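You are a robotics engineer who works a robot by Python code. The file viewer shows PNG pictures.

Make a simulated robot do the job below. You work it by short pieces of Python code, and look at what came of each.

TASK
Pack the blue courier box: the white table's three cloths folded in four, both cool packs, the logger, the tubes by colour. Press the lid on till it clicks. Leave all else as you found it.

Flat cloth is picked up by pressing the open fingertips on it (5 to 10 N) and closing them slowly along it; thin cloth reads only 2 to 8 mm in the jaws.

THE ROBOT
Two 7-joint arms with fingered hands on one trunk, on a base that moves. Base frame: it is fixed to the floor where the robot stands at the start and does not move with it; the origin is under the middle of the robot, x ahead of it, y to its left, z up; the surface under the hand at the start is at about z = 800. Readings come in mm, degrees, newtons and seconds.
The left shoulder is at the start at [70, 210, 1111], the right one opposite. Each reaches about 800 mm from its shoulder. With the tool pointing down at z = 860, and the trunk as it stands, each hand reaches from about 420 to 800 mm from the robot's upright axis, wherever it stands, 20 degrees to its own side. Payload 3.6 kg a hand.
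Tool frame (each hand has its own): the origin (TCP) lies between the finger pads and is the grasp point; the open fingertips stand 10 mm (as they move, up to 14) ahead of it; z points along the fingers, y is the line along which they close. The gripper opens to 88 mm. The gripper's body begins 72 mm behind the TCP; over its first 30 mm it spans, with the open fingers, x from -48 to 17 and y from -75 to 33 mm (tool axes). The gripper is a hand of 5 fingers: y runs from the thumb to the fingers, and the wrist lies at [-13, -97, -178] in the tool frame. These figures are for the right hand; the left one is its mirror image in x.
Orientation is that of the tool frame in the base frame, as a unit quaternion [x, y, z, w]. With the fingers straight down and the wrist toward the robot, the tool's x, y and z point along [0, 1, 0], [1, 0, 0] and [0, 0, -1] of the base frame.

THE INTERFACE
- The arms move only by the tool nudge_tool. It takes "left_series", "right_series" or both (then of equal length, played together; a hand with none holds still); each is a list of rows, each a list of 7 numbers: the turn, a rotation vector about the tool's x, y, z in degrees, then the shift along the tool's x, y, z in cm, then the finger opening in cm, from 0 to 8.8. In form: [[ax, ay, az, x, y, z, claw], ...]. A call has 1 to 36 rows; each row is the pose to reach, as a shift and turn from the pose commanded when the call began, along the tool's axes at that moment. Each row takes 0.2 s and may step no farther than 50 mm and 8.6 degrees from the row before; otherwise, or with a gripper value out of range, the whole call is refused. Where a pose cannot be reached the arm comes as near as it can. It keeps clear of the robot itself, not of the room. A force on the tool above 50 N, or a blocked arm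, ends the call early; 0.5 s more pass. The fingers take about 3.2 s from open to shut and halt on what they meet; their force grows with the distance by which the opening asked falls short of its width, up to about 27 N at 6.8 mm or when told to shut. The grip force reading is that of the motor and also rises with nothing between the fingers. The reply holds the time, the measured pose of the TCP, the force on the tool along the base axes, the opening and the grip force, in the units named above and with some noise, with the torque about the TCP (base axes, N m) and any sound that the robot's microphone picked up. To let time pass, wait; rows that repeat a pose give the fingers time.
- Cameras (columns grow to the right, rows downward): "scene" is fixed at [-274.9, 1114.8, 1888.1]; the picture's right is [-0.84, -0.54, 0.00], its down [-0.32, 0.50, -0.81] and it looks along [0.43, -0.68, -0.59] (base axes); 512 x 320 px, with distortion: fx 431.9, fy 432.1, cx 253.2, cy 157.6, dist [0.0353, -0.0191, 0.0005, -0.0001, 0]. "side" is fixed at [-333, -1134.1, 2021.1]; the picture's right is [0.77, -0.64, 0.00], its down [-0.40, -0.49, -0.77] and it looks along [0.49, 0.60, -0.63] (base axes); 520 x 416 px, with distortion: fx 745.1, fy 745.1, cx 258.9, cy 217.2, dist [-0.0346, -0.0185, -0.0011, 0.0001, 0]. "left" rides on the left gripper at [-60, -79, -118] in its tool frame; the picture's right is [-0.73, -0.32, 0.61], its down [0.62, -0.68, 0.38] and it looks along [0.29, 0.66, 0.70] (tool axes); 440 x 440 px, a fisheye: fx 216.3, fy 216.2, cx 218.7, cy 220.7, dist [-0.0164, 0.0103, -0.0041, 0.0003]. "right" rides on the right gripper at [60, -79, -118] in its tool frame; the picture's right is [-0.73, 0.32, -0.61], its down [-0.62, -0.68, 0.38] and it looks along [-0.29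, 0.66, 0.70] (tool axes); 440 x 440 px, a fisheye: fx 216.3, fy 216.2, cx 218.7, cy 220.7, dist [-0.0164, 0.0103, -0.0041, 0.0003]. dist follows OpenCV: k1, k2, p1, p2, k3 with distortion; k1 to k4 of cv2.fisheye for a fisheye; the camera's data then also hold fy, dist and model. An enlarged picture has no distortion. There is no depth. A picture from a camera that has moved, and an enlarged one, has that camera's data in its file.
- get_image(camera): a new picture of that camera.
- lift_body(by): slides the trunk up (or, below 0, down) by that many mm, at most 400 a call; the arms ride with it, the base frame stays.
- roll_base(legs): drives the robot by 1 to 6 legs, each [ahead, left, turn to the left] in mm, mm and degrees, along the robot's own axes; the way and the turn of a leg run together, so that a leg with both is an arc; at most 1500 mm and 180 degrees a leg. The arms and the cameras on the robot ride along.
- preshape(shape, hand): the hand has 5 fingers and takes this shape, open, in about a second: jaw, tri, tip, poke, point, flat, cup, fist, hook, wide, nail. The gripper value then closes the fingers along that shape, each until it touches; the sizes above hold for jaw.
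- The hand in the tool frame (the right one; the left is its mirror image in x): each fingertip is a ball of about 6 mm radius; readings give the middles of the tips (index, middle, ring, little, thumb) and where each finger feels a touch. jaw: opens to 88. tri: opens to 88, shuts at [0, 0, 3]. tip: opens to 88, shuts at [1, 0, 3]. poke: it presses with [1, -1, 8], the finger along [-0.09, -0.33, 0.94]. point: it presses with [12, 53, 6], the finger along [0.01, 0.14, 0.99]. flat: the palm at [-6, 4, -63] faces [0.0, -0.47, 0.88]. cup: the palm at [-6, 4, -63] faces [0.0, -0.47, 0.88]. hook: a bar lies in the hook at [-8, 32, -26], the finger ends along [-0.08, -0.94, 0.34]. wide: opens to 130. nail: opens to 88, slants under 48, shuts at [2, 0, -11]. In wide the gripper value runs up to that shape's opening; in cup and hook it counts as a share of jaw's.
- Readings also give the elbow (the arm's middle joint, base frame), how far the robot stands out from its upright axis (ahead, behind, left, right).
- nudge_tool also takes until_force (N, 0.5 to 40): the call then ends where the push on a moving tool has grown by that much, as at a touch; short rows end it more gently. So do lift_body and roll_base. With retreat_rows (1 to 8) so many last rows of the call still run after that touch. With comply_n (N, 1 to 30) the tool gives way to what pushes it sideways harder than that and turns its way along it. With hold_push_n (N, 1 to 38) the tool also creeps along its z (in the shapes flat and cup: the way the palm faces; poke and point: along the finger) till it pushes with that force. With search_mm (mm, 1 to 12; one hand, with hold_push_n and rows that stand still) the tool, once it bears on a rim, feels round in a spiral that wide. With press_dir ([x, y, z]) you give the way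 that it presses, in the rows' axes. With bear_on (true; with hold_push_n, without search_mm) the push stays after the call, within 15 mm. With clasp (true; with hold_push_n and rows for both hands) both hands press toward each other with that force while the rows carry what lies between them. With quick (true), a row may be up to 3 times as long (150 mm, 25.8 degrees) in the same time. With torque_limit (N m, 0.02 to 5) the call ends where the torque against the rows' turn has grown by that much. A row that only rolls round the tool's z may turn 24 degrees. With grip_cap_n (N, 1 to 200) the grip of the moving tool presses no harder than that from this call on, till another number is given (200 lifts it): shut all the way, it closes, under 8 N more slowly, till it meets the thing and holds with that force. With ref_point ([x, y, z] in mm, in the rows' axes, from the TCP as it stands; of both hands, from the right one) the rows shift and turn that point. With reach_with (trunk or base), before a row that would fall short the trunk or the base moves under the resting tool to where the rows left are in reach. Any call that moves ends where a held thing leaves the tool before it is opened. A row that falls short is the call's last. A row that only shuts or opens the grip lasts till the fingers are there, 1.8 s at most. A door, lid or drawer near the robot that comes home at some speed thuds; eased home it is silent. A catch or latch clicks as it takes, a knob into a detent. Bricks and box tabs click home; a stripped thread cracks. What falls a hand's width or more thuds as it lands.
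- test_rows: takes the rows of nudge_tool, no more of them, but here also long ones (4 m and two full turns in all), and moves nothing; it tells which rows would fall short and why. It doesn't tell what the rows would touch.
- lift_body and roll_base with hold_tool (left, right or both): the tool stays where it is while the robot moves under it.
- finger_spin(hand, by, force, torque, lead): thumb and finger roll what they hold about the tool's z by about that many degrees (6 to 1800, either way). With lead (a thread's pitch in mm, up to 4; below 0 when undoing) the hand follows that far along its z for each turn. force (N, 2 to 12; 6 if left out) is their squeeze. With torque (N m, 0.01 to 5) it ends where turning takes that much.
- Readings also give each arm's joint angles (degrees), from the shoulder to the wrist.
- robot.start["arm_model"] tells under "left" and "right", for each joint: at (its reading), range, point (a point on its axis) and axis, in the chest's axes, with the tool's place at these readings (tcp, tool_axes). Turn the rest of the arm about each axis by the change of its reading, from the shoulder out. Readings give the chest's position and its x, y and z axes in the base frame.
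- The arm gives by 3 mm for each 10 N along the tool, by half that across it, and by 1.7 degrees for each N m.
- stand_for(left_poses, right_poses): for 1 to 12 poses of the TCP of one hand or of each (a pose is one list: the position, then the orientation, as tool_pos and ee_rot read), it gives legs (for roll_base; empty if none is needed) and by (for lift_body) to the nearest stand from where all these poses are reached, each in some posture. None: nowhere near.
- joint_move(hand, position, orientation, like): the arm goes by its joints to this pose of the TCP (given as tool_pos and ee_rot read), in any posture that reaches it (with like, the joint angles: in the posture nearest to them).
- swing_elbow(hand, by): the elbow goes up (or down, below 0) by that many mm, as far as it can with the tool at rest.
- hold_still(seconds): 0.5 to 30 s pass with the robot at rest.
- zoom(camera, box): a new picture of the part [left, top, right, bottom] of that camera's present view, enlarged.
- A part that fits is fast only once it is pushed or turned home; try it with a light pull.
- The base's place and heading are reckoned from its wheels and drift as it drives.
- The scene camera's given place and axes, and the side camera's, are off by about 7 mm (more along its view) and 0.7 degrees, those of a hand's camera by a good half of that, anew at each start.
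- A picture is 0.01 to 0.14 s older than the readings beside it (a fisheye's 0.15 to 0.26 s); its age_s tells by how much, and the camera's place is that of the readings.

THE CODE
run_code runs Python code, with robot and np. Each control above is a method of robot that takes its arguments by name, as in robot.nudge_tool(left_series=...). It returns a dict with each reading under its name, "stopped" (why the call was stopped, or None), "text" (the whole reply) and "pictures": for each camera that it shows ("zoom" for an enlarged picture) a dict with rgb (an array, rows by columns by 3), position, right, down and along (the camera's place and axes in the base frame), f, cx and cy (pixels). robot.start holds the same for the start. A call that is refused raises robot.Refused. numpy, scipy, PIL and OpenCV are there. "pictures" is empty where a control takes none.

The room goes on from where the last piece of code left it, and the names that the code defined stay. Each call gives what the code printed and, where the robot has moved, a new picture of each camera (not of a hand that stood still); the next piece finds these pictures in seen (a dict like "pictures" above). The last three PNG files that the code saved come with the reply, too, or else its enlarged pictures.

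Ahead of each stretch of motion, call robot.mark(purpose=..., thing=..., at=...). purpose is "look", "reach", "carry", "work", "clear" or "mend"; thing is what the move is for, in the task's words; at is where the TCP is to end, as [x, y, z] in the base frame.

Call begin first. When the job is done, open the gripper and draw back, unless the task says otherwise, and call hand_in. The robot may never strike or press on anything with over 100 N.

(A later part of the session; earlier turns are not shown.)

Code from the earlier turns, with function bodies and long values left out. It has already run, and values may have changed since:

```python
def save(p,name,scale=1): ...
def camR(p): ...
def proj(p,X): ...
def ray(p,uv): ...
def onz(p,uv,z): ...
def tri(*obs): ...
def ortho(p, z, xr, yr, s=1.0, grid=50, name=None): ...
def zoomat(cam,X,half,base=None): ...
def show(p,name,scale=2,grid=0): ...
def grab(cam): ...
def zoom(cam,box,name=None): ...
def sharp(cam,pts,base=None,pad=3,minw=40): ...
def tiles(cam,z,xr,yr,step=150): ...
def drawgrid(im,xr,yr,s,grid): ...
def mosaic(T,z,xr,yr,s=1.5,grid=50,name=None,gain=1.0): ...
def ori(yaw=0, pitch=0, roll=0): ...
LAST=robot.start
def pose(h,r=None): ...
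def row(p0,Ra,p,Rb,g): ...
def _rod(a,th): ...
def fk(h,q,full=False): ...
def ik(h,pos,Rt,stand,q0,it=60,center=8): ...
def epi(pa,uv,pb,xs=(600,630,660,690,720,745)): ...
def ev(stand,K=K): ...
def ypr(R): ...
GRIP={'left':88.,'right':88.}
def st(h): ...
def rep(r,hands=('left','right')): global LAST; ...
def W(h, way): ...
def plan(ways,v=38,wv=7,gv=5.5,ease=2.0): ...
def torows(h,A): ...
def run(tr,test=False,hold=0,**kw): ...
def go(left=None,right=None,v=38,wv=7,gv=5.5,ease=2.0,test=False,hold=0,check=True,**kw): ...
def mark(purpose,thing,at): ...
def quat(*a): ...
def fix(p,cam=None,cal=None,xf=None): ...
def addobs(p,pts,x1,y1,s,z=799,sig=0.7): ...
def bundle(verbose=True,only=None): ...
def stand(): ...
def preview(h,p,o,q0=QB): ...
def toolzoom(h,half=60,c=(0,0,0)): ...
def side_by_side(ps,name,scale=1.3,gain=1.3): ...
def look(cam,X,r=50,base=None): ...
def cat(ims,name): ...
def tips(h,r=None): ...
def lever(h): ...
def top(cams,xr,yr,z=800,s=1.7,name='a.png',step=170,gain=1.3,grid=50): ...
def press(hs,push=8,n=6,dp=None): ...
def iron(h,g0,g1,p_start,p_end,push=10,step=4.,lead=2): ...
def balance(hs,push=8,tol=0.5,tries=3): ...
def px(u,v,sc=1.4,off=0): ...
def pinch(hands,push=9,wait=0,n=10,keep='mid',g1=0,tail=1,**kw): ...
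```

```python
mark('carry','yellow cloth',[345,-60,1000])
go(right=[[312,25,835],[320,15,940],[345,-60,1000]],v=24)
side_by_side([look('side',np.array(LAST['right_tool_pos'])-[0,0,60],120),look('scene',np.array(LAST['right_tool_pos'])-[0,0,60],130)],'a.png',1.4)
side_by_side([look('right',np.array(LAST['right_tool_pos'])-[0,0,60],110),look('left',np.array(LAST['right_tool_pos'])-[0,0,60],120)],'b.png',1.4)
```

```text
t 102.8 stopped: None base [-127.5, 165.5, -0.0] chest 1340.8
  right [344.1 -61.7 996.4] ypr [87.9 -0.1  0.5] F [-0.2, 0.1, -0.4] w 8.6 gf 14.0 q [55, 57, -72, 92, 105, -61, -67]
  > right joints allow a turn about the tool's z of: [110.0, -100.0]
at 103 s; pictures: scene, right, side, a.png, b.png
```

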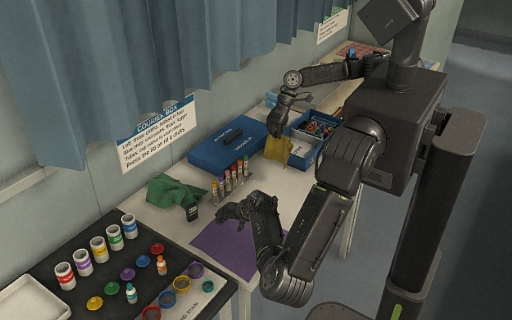

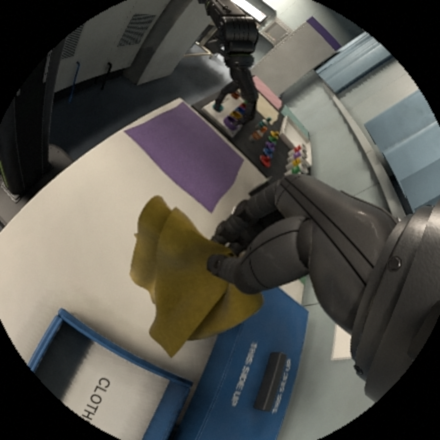

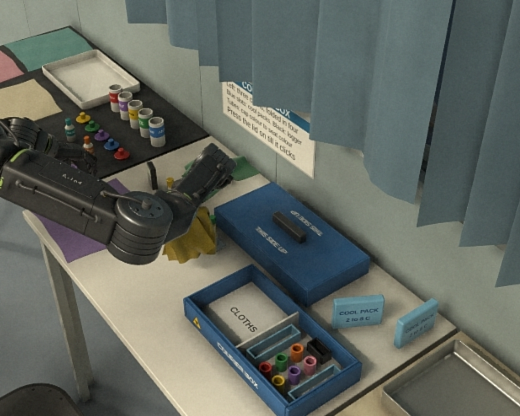

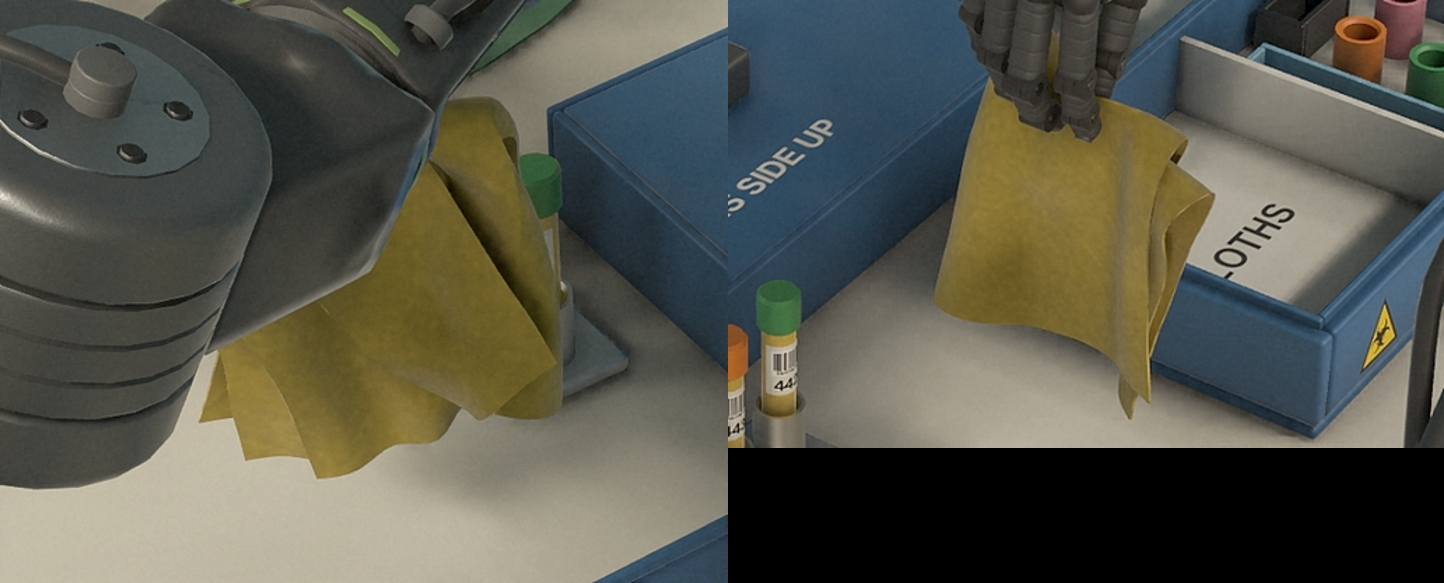

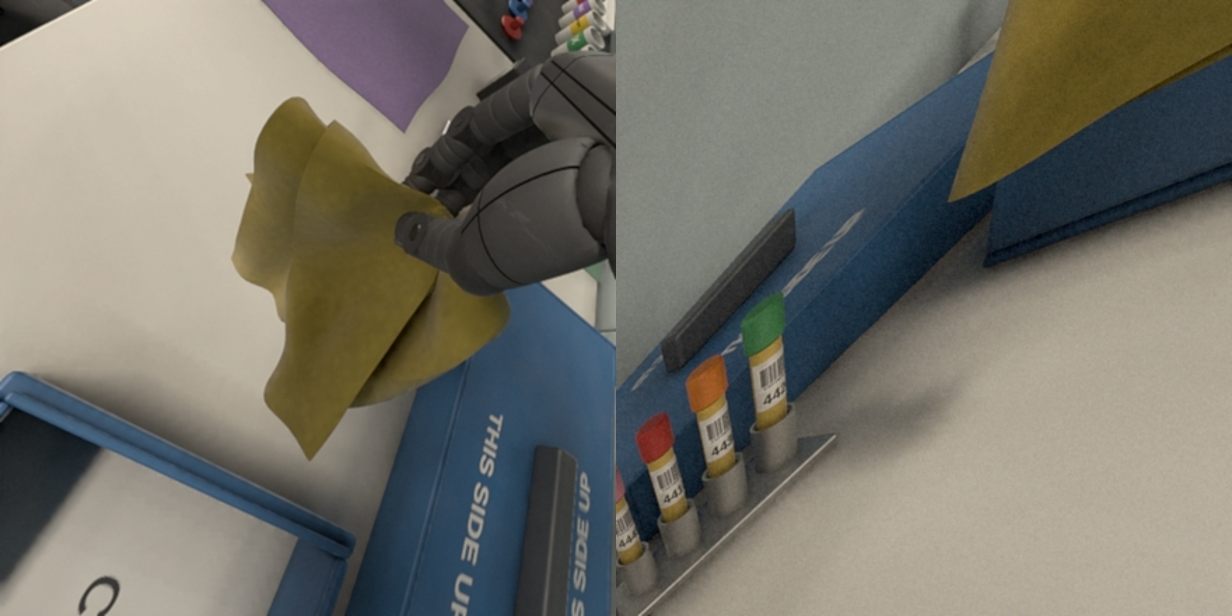

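```python
mark('carry','yellow cloth',[370,-203,823])
go(right=[[362,-200,1008,87,0,0],[366,-290,985,87,0,0],[365,-300,935,87,0,0],[366,-288,908,87,-2,0],[368,-245,864,87,-7,0],[370,-203,826,87,-12,0]],v=20)
side_by_side([look('side',[360,-240,830],120),look('scene',[360,-240,830],130)],'a.png',1.4)
T=top(['side','right'],(250,470),(-350,-130),s=2.6,name='c.png',z=806)
```

```text
t 108.5 stopped: None base [-127.5, 165.5, -0.0] chest 1341.4
  right [ 370.  -203.1  826.2] ypr [ 87.  -11.8  -0.1] F [0.7, -2.0, 1.8] w 8.4 gf 13.8 q [58, 41, -103, 41, 133, -53, -108]
  > right_touch: [-, [-9.1, 40.1, -39.9], -, -, -]
  > right joints allow a turn about the tool's z of: [50.0, -10.0]
at 108 s; pictures: scene, right, side, a.png, c.png
```

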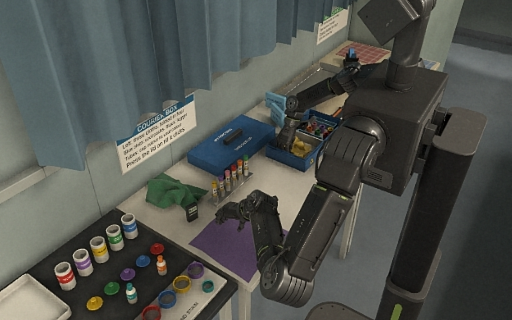

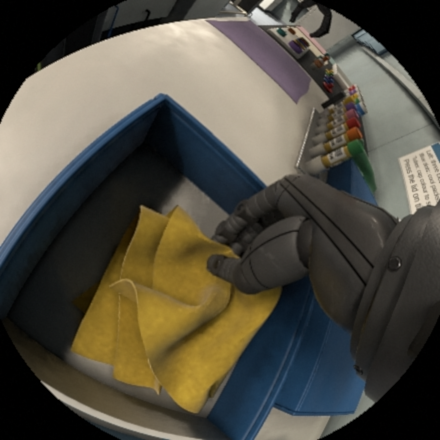

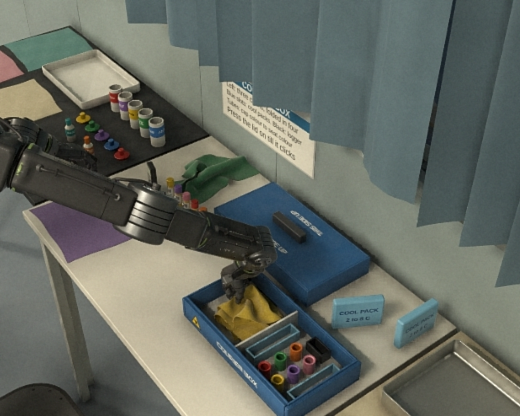

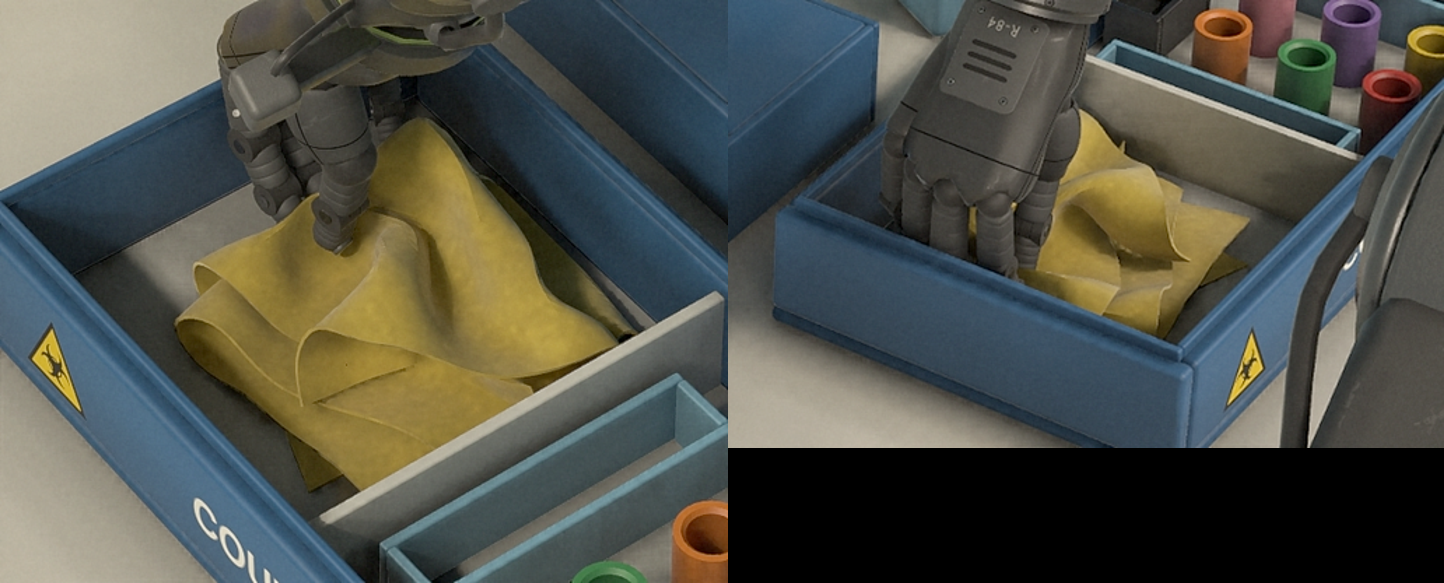

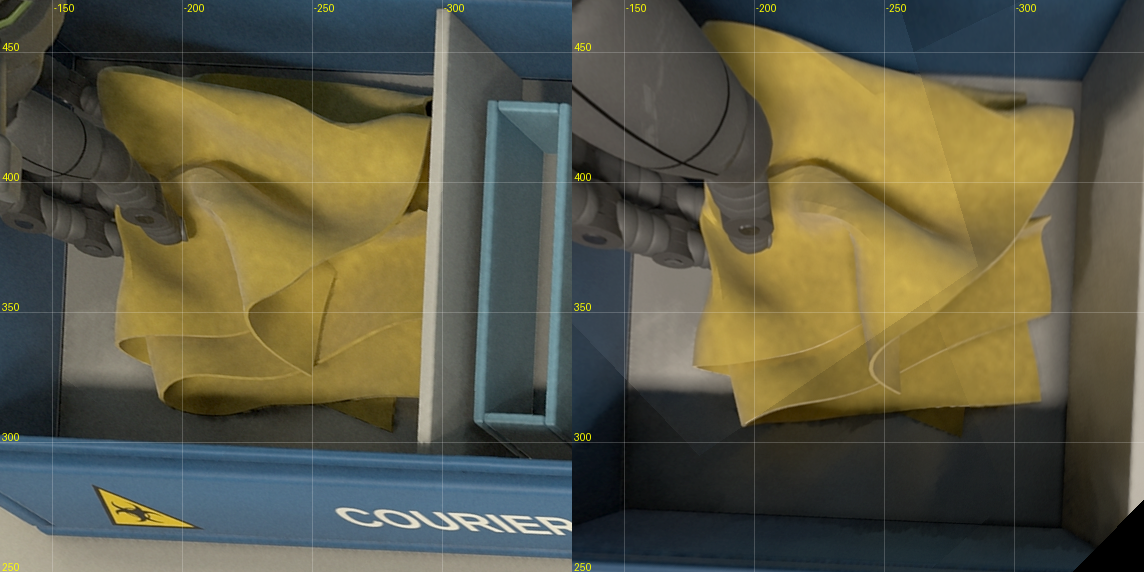

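```python
mark('clear','yellow cloth',[362,-225,890])
go(right=[[370,-214,828,87,-10,0,20],[368,-219,850,87,-6,0,26],[362,-225,890,87,0,0,26]],v=14,gv=6,ease=1)
A=look('side',[360,-245,815],100); B=look('scene',[360,-245,815],110); C=look('right',[360,-245,815],100)
show(A,'a.png',2,50); show(C,'b.png',2,50)
T=top(['side','right'],(250,470),(-350,-130),s=2.6,name='c.png',z=806)
```

```text
t 111.0 stopped: None base [-127.5, 165.5, -0.0] chest 1341.6
  right [ 362.4 -224.8  890.1] ypr [87.1 -0.   0. ] F [0.0, -0.2, -0.5] w 25.3 gf 0.0 q [61, 50, -98, 45, 140, -65, -115]
  > right joints allow a turn about the tool's z of: [70.0, -20.0]
at 111 s; pictures: scene, right, side, a.png, b.png, c.png
```

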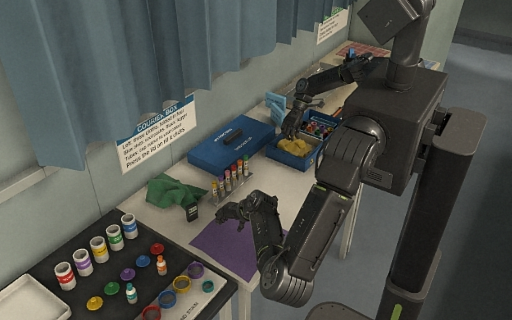

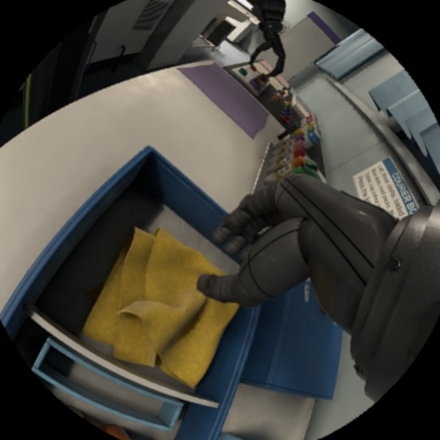

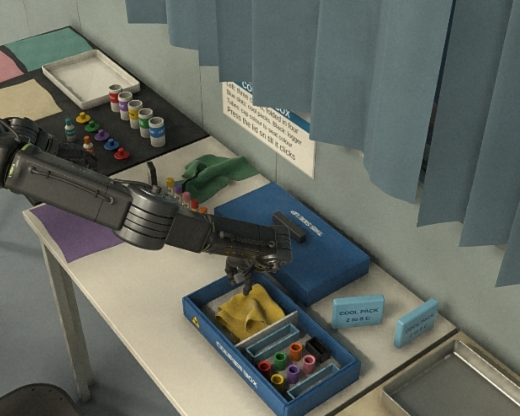

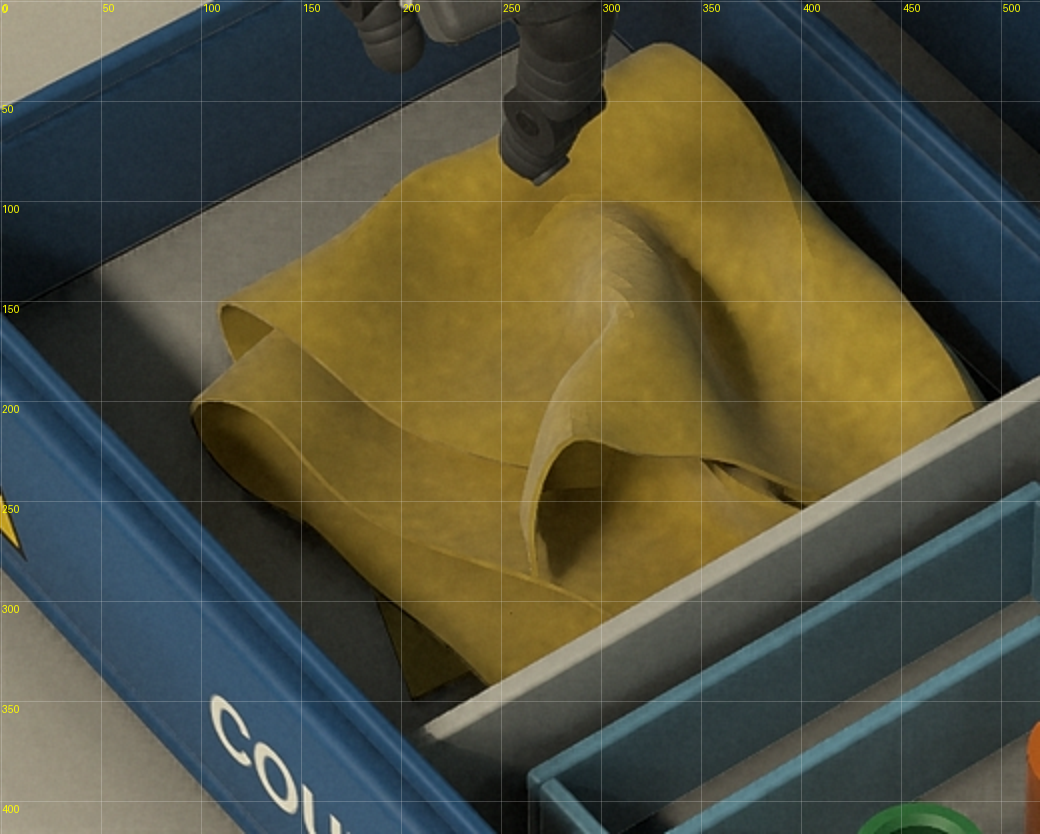

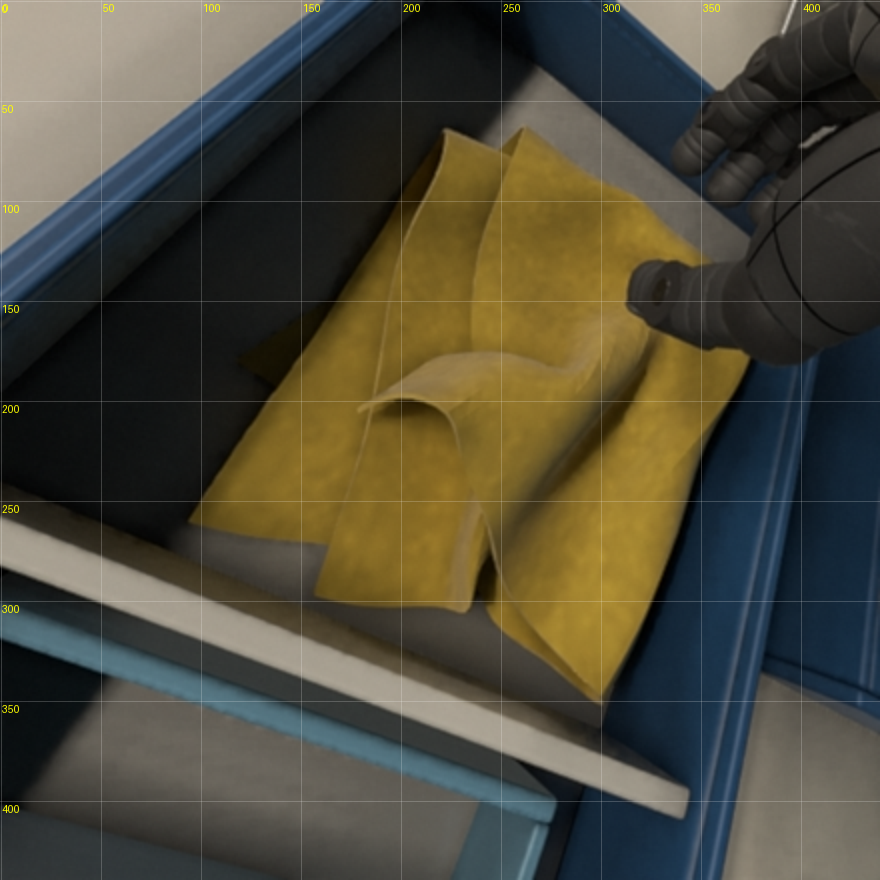

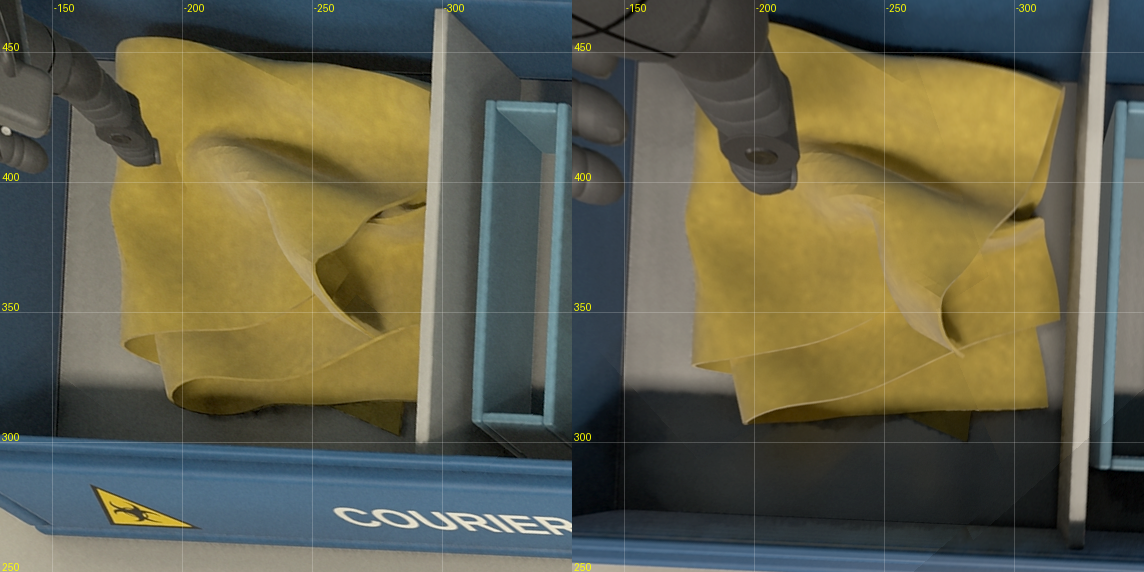

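```python
mark('work','yellow cloth',[354,-280,822])
go(right=[[364,-214,840,87,-4,0,14],[364,-218,823,87,-5,0,12],[360,-250,821,87,-5,0,12],[354,-281,822,87,-6,0,12],[354,-276,850,87,-4,0,14],[350,-225,892,80,0,0,26]],v=14,gv=6,until_force=5)
A=look('side',[360,-245,815],100); C=look('right',[360,-245,815],100)
side_by_side([A,C],'a.png',1.5)
T=top(['side','right'],(250,470),(-350,-130),s=2.6,name='c.png',z=806)
```

```text
right hand would fall short: row 8, 9, 10, 11, 12, 13 (row 8: the arm is stretched; short by 13.0 mm and 0.0 degrees; another posture of the arm reaches the last pose; with reach_with the robot looks for a place from which the rows are in reach)
right fingertips at the last pose, as now bent (base frame): [[348.0, -205.0, 889.0], [362.0, -207.0, 889.0], [376.0, -210.0, 892.0], [389.0, -210.0, 902.0], [346.0, -244.0, 890.0]]
Traceback (most recent call last):
  File "code53", line 3, in <module>
    go(right=[[364,-214,840,87,-4,0,14],[364,-218,823,87,-5,0,12],[360,-250,821,87,-5,0,12],[354,-281,822,87,-6,0,12],[354,-276,850,87,-4,0,14],[350,-225,892,80,0,0,26]],v=14,gv=6,until_force=5)
    ~~^^^^^^^^^^^^^^^^^^^^^^^^^^^^^^^^^^^^^^^^^^^^^^^^^^^^^^^^^^^^^^^^^^^^^^^^^^^^^^^^^^^^^^^^^^^^^^^^^^^^^^^^^^^^^^^^^^^^^^^^^^^^^^^^^^^^^^^^^^^^^^^^^^^^^^^^^^^^^^^^^^^^^^^^^^^^^^^^^^^^^^^^^^^^
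  File "code15", line 56, in go
    if 'fall short' in r['text']: print(r['text']); raise RuntimeError('short')
                                                    ^^^^^^^^^^^^^^^^^^^^^^^^^^^
RuntimeError: short
at 111 s; pictures: scene, side
```

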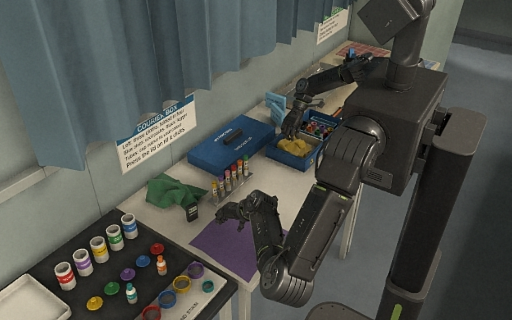

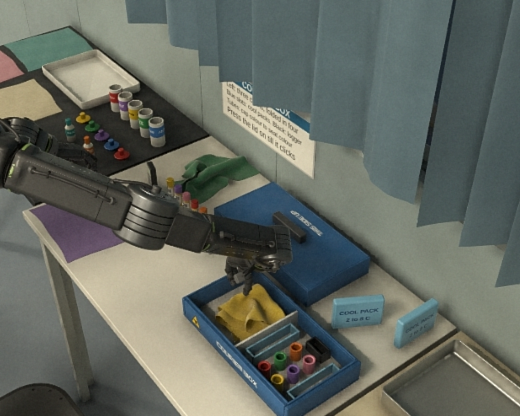

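```python
mark('work','yellow cloth',[354,-280,822])
go(right=[[366,-214,842,62,-3,0,14],[366,-216,823,58,-3,0,12],[360,-250,821,56,-3,0,12],[352,-282,822,54,-3,0,12],[352,-277,850,54,-2,0,14],[350,-225,892,54,0,0,26]],v=14,gv=6)
A=look('side',[360,-245,815],100); C=look('right',[360,-245,815],100)
side_by_side([A,C],'a.png',1.5)
T=top(['side','right'],(250,470),(-350,-130),s=2.6,name='c.png',z=806)
```

```text
t 115.8 stopped: None base [-127.5, 165.5, -0.0] chest 1341.1
  right [ 349.3 -224.8  891.9] ypr [53.8 -0.3 -0.3] F [-0.3, 0.1, -0.3] w 25.5 gf 0.1 q [52, 65, -88, 72, 131, -35, -80]
  > right joints allow a turn about the tool's z of: [20.0, -60.0]
at 116 s; pictures: scene, right, side, a.png, c.png
```

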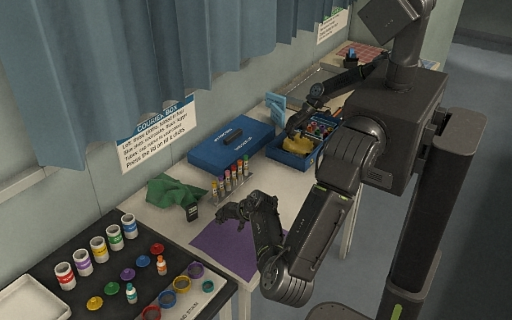

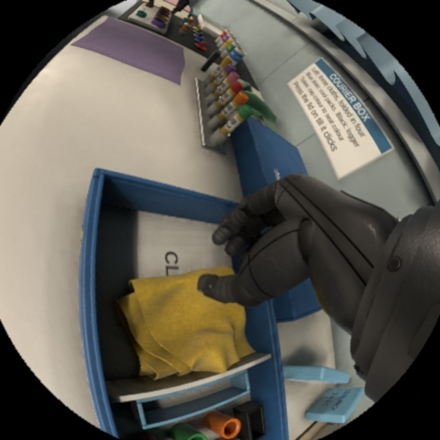

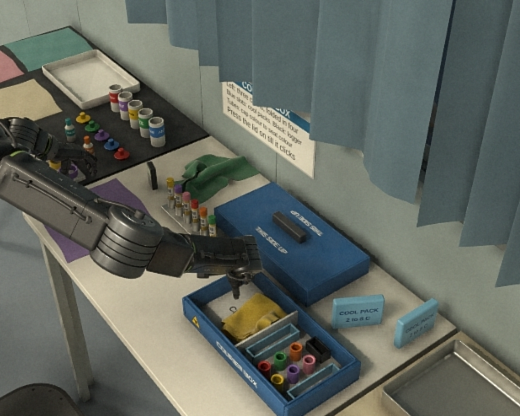

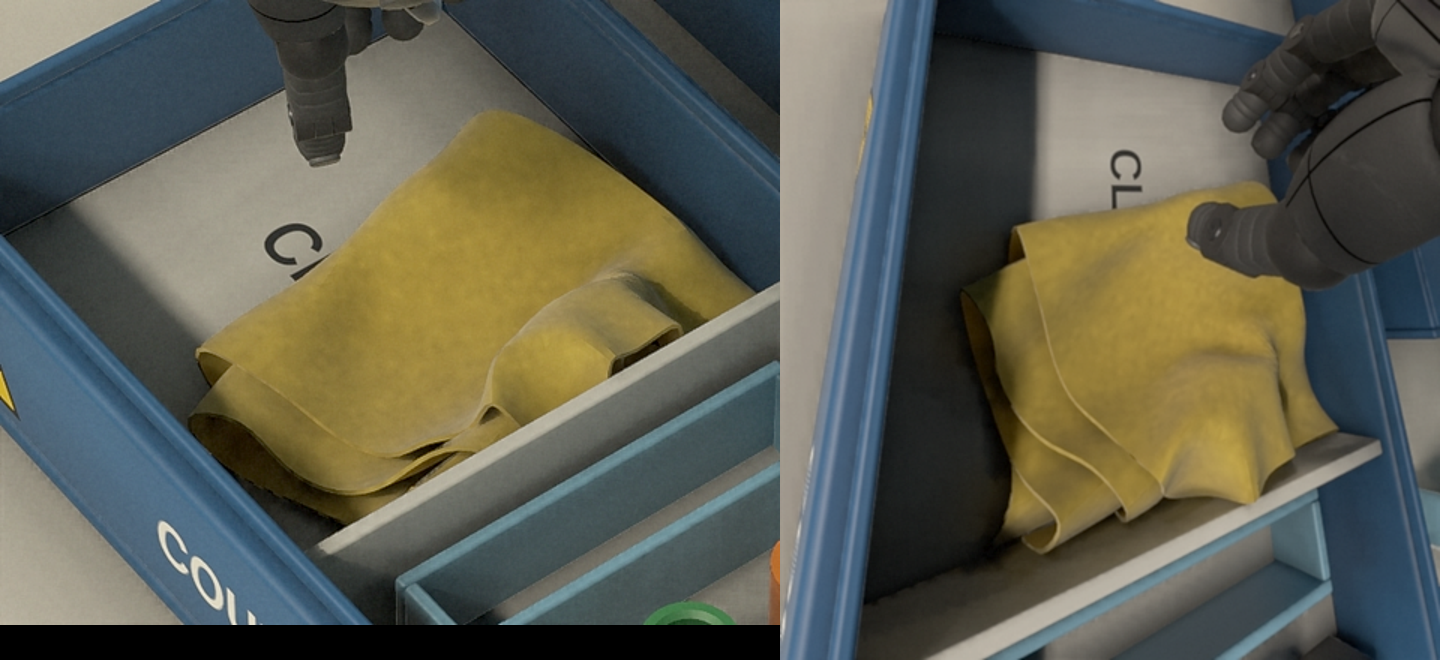

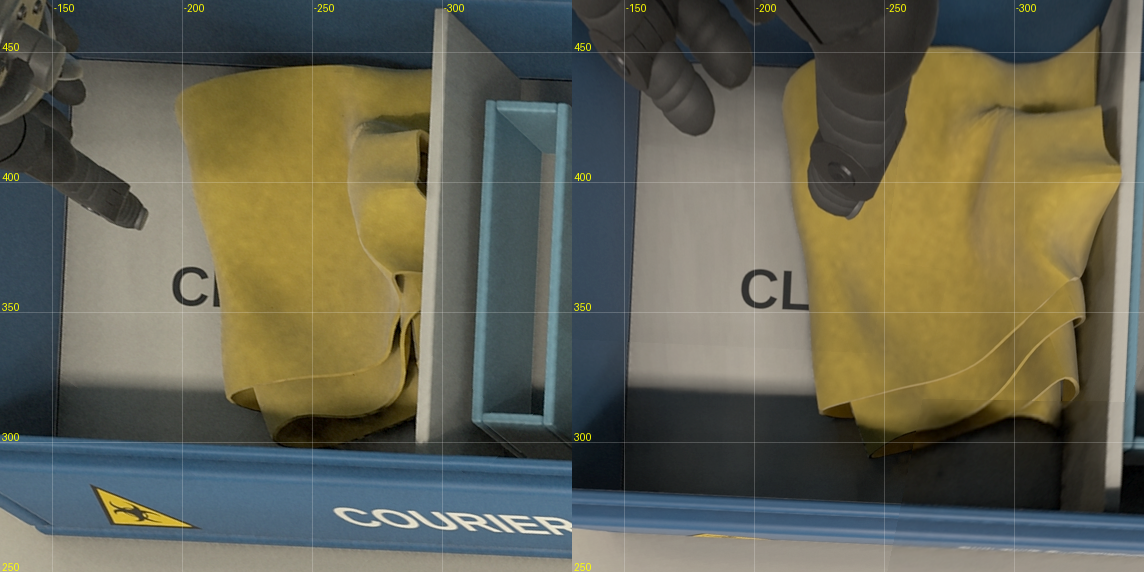

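```python
mark('mend','yellow cloth',[366,-204,816])
go(right=[[358,-243,850,54,0,0,16],[360,-245,817,54,0,0,12],[363,-225,816,54,0,0,12],[366,-204,817,54,0,0,12],[365,-206,850,54,0,0,14],[350,-200,895,50,0,0,26]],v=14,gv=6)
A=look('side',[360,-245,815],100); C=look('right',[360,-245,815],100)
side_by_side([A,C],'a.png',1.5)
T=top(['side','right'],(250,470),(-350,-130),s=2.6,name='c.png',z=806)
```

```text
t 119.7 stopped: None base [-127.5, 165.5, -0.0] chest 1341.1
  right [ 349.9 -199.3  894.7] ypr [50.1  0.4  0.4] F [-0.1, -0.1, -0.5] w 25.1 gf 0.1 q [51, 65, -87, 78, 124, -30, -69]
  > right joints allow a turn about the tool's z of: [10.0, -70.0]
at 120 s; pictures: scene, right, side, a.png, c.png
```

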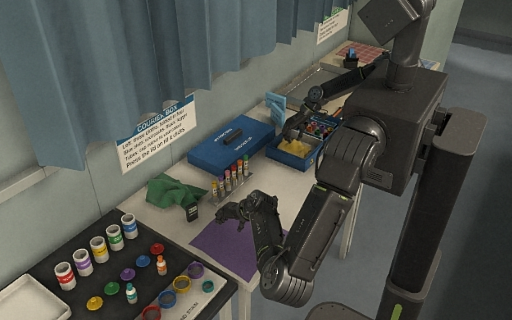

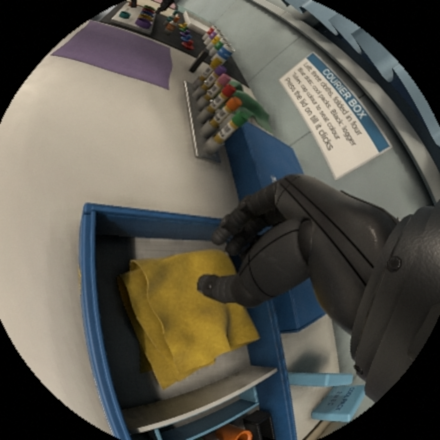

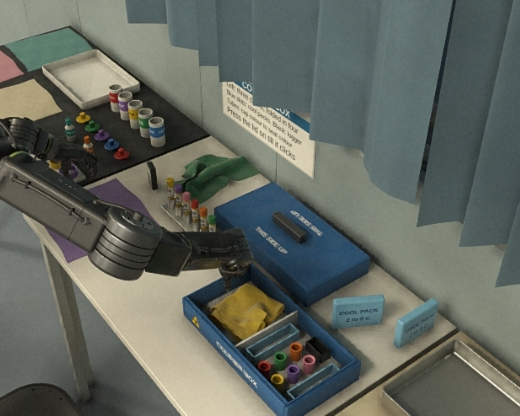

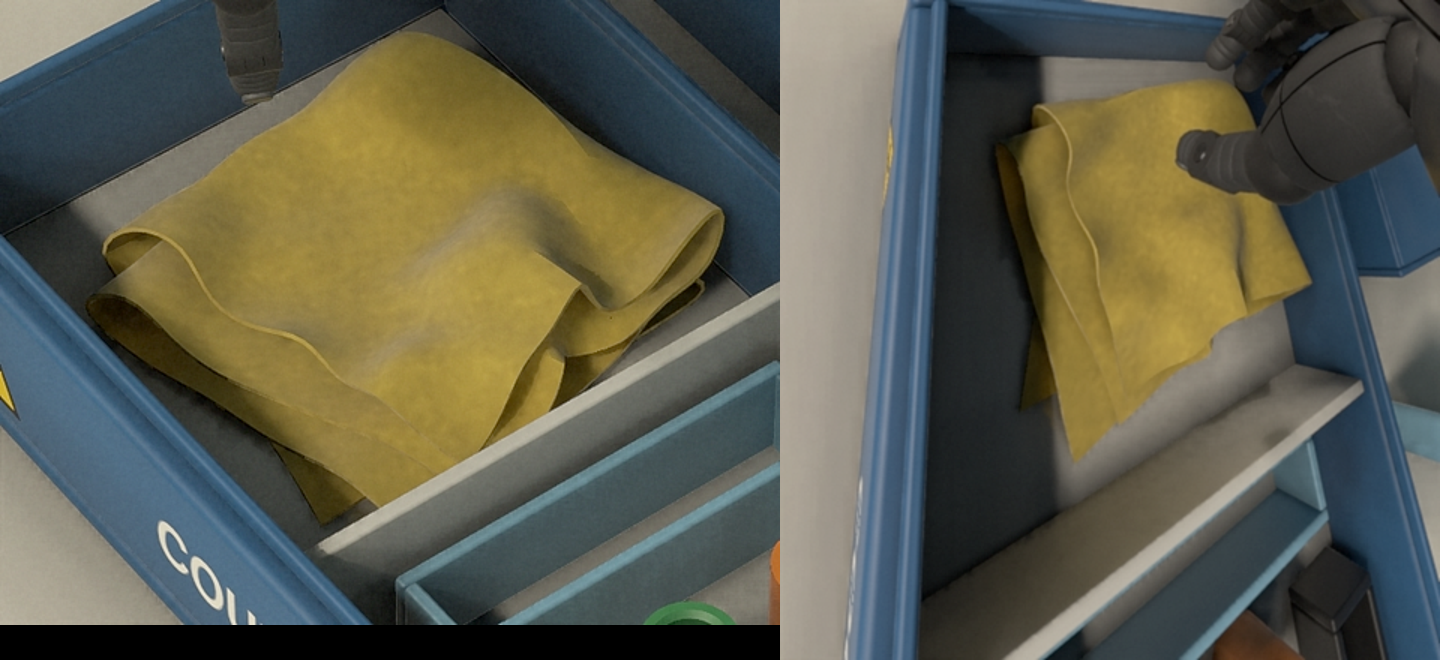

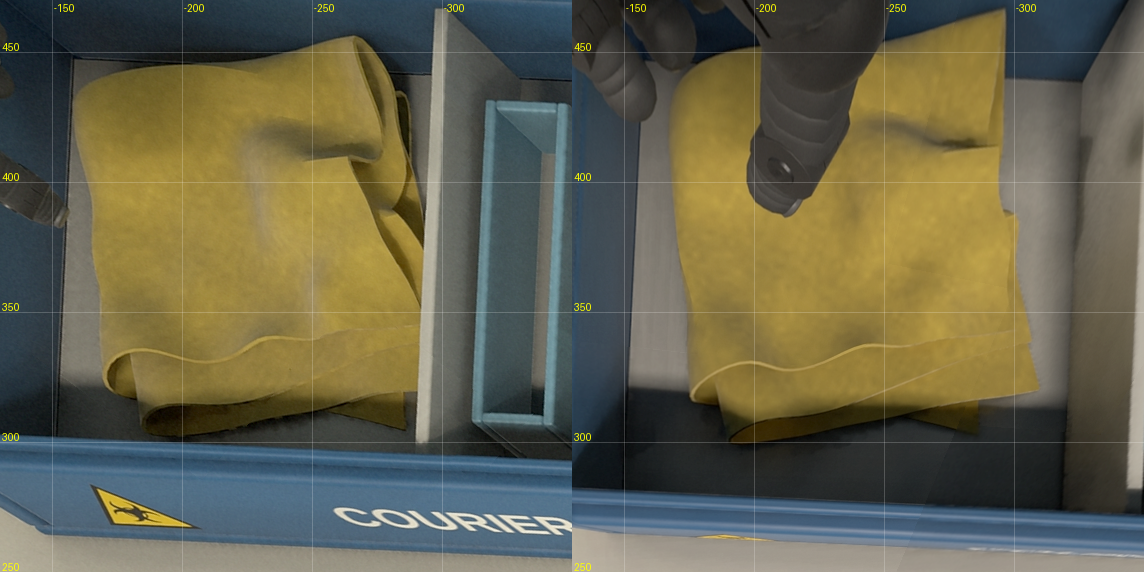

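```python
T=top(['left','side'],(130,450),(130,450),s=1.9,name='c.png',z=800)
```

```text
at 120 s; pictures: c.png
```

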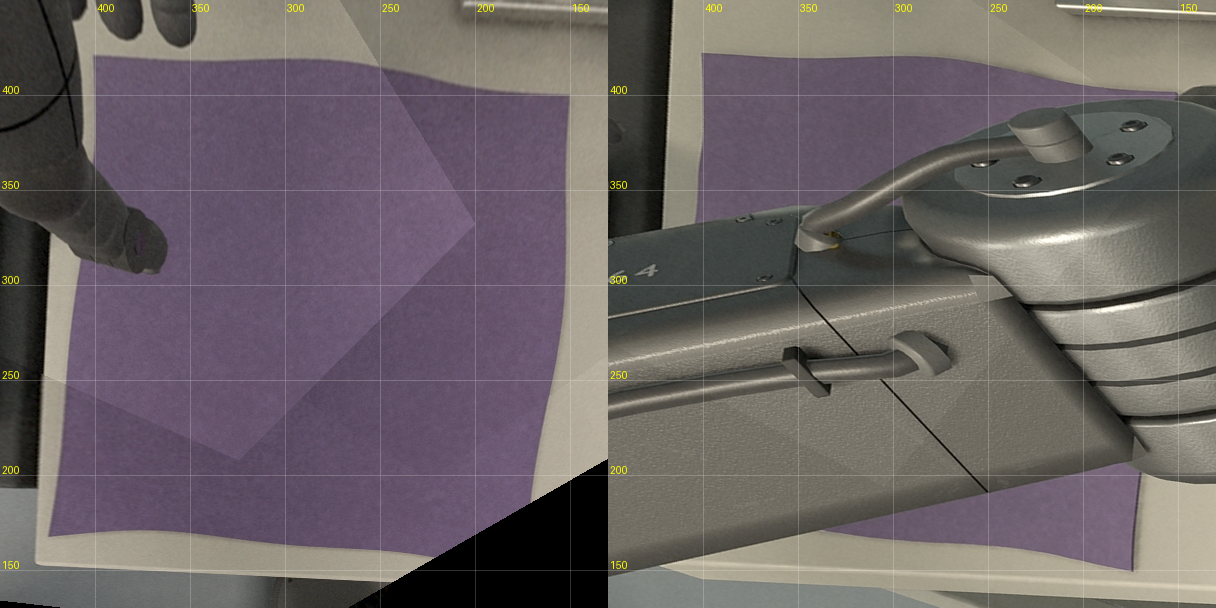

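```python
mark('reach','purple cloth',[278,187,811])
go(left=[[292,345,895,-6,6,0,45],[294,372,850,-7,1,0,45],[295,378,812,-7,1.0,0,45]],right=[[320,-40,915,25,4,0,38],[282,165,860,3,1,0,45],[278,187,812,0,0.3,0,45]],v=36,wv=7)
balance(['left','right'])
side_by_side([look('left',LAST['left_tool_pos'],60),look('right',LAST['right_tool_pos'],60)],'a.png',1.2)
```

```text
t 124.0 stopped: None base [-127.5, 165.5, -0.0] chest 1341.2
  left [295.2 378.4 812. ] ypr [-6.6  1.5 -0.1] F [0.0, 0.1, 0.4] w 45.4 gf 0.1 q [4, 43, -46, 99, 2, -42, 53]
  right [279.  186.5 810. ] ypr [ 0.2  0.3 -0.5] F [-0.2, 0.2, 0.4] w 43.9 gf 0.1 q [26, 13, -80, 85, -9, -71, 83]
  > left joints allow a turn about the tool's z of: [40.0, -80.0]
  > right joints allow a turn about the tool's z of: [30.0, -80.0]
t 125.7 stopped: None base [-127.5, 165.5, -0.0] chest 1341.3
  left [295.6 378.1 809.6] ypr [-6.6  1.  -0.1] F [0.4, 1.8, 10.8] w 46.0 gf 0.0 q [5, 43, -46, 98, 3, -42, 52]
  right [278.9 186.3 809.5] ypr [ 0.2  0.3 -0.5] F [0.3, 0.7, 6.6] w 44.6 gf 0.1 q [26, 13, -80, 85, -9, -70, 83]
  > left_mean force: [-0.09, 1.12, 6.73]
  > right_mean force: [0.11, 0.18, 7.16]
  > left joints allow a turn about the tool's z of: [40.0, -80.0]
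  > right joints allow a turn about the tool's z of: [30.0, -80.0]
left lever -34.3 tips [[323.8, 369.2, 806.9], [326.1, 383.4, 806.9], [328.0, 398.2, 810.3], [265.7, 382.7, 806.5]]
right lever -15.6 tips [[307.6, 191.2, 806.7], [306.6, 177.4, 807.4], [306.9, 163.1, 809.1], [250.3, 186.6, 806.2]]
tilt {'left': np.float64(-0.9046702028381419), 'right': np.float64(-0.49518790050087774)}
t 127.0 stopped: None base [-127.5, 165.5, -0.0] chest 1341.2
  left [295.3 378.5 809.4] ypr [-6.9  0.4 -0.1] F [-0.1, 0.7, 8.1] w 45.8 gf 0.1 q [5, 43, -46, 98, 4, -43, 52]
  right [278.8 186.2 809.7] ypr [ 0.2  0.1 -0.6] F [-0.1, 1.1, 4.8] w 44.8 gf 0.1 q [26, 13, -80, 85, -9, -70, 82]
  > left_mean force: [-0.22, 0.85, 7.86]
  > right_mean force: [0.36, 0.63, 5.83]
  > left joints allow a turn about the tool's z of: [40.0, -80.0]
  > right joints allow a turn about the tool's z of: [30.0, -80.0]
left lever -23.0 tips [[323.4, 369.5, 806.4], [325.8, 383.7, 806.4], [327.8, 398.4, 809.8], [266.4, 380.8, 805.7]]
right lever 39.7 tips [[306.6, 191.6, 806.0], [307.9, 177.2, 806.3], [306.8, 163.0, 809.2], [248.4, 185.8, 808.2]]
tilt {'left': np.float64(-0.7300847250974478), 'right': np.float64(0.9046702028381419)}
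t 128.6 stopped: None base [-127.5, 165.5, -0.0] chest 1341.2
  left [295.8 378.7 809.2] ypr [-6.9 -0.2 -0. ] F [-0.2, 0.5, 6.8] w 45.4 gf 0.1 q [6, 43, -47, 98, 5, -43, 51]
  right [278.6 186.3 809.3] ypr [ 0.2  0.7 -0.2] F [0.0, 0.6, 7.4] w 44.6 gf 0.2 q [26, 13, -80, 85, -10, -70, 83]
  > left_mean force: [0.02, 0.35, 6.69]
  > right_mean force: [-0.15, 0.12, 7.74]
  > left joints allow a turn about the tool's z of: [40.0, -80.0]
  > right joints allow a turn about the tool's z of: [30.0, -90.0]
left lever 23.4 tips [[323.9, 369.7, 805.9], [324.6, 384.8, 806.1], [328.3, 398.6, 809.3], [266.7, 381.5, 807.3]]
right lever -2.9 tips [[306.7, 191.2, 806.6], [306.7, 177.2, 806.7], [306.6, 163.1, 809.0], [249.5, 186.0, 807.2]]
tilt {'left': np.float64(0.7427818507513165)}
t 129.7 stopped: None base [-127.5, 165.5, -0.0] chest 1341.3
  left [295.8 377.8 809.3] ypr [-6.8  0.4 -0.4] F [-0.3, 0.8, 9.6] w 45.2 gf 0.0 q [5, 43, -46, 97, 4, -42, 51]
  > left_mean force: [-0.37, 0.25, 8.61]
  > right_mean force: [0.24, 0.59, 8.27]
  > left joints allow a turn about the tool's z of: [40.0, -80.0]
left lever -1.8 tips [[324.0, 368.8, 806.4], [324.6, 383.9, 806.4], [328.3, 397.8, 809.6], [265.8, 381.8, 806.3]]
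at 130 s; pictures: scene, right, left, side, a.png
```

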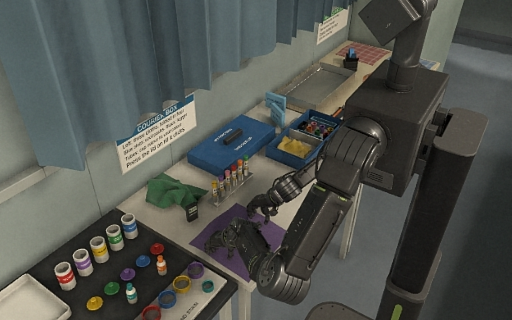

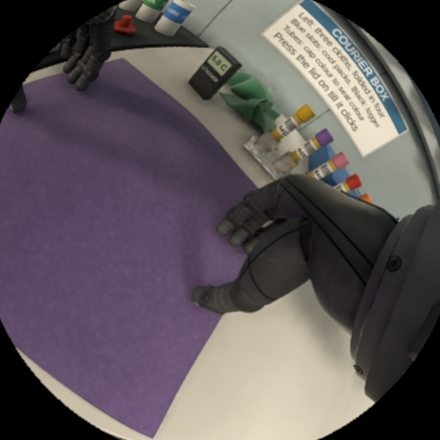

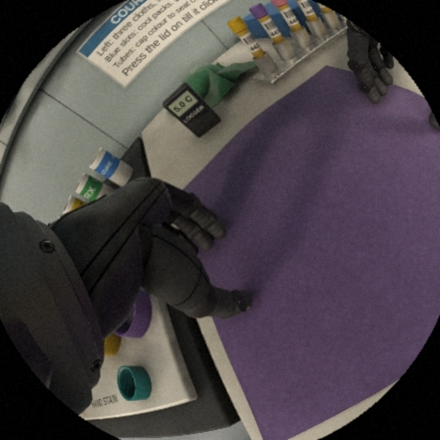

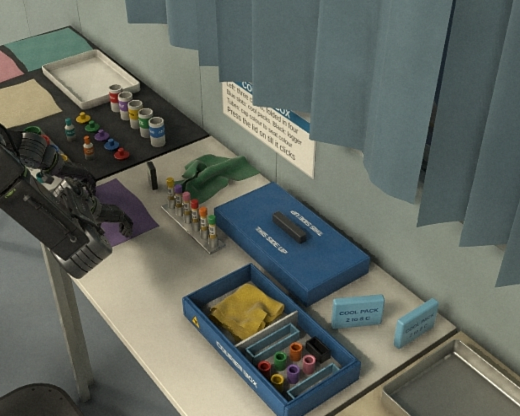

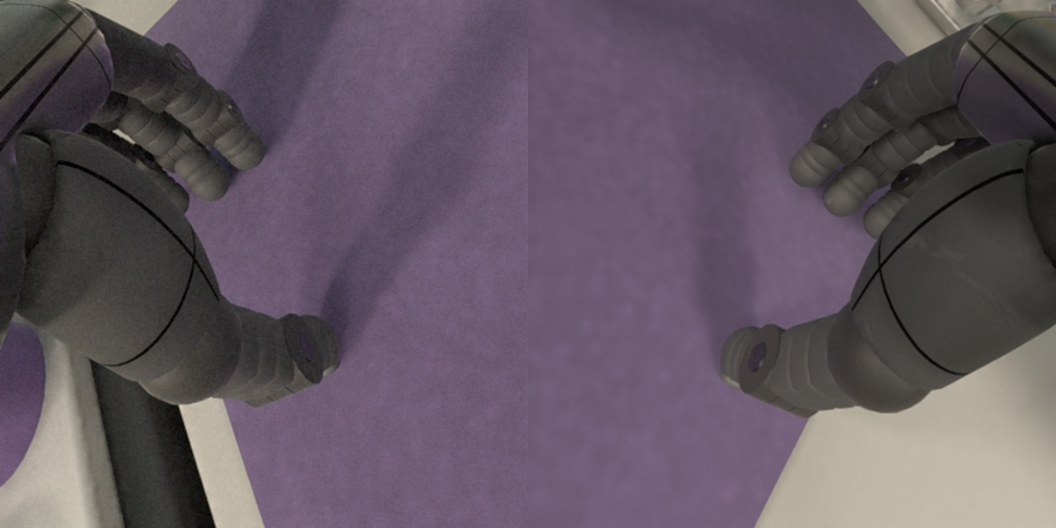

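```python
def balance(hs,push=8,tol=0.6,tries=2):
    press(hs,push,n=6)
    for k in range(tries):
        dp={}
        for h in hs:
            half=GRIP[h]/2+6; l=lever(h)/half
            if abs(l)>tol: dp[h]=float(np.clip(l,-1,1))*np.degrees(0.5/(2*half))
        if not dp: break
        print('tilt',dp); press(list(dp),push,n=4,dp=dp)
mark('work','purple cloth',[278,187,809])
r=pinch(['left','right'],push=9,n=9,grip_cap_n=12)
side_by_side([look('left',LAST['left_tool_pos'],70),look('right',LAST['right_tool_pos'],70)],'a.png',1.3)
side_by_side([look('right',LAST['left_tool_pos'],60),look('left',LAST['right_tool_pos'],60)],'b.png',1.3)
```

```text
t 131.0 stopped: stopped in row 2 (left hand): the held thing left the tool; the commanded pose is now the measured one base [-127.5, 165.5, -0.0] chest 1341.1
  left [296.2 377.2 809.4] ypr [-6.9  0.4 -0.5] F [-0.8, -0.1, 4.7] w 36.3 gf 0.1 q [5, 43, -46, 98, 4, -42, 51]
  right [279.9 186.5 809.1] ypr [ 0.2  0.8 -0.2] F [0.1, 0.2, 0.8] w 22.4 gf 4.8 q [26, 13, -80, 85, -10, -70, 83]
  > left_mean force: [0.42, -0.32, 5.15]
  > right_mean force: [0.84, 0.39, 5.31]
  > left joints allow a turn about the tool's z of: [40.0, -80.0]
  > right joints allow a turn about the tool's z of: [30.0, -90.0]
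  > stopped in row 2 (left hand): the held thing left the tool; the commanded pose is now the measured one
left [[-5.6, 26.2, 3.9], [9.1, 23.9, 3.0], [23.1, 23.6, 0.5], [35.5, 24.7, -10.8], [-0.4, -24.2, 1.8]]
right [[4.8, 16.1, 2.5], [-9.5, 17.5, 2.4], [-22.8, 13.2, 0.8], [-35.9, 15.5, -10.5], [0.1, -12.0, 1.7]]
at 131 s; pictures: scene, right, left, side, a.png, b.png
```

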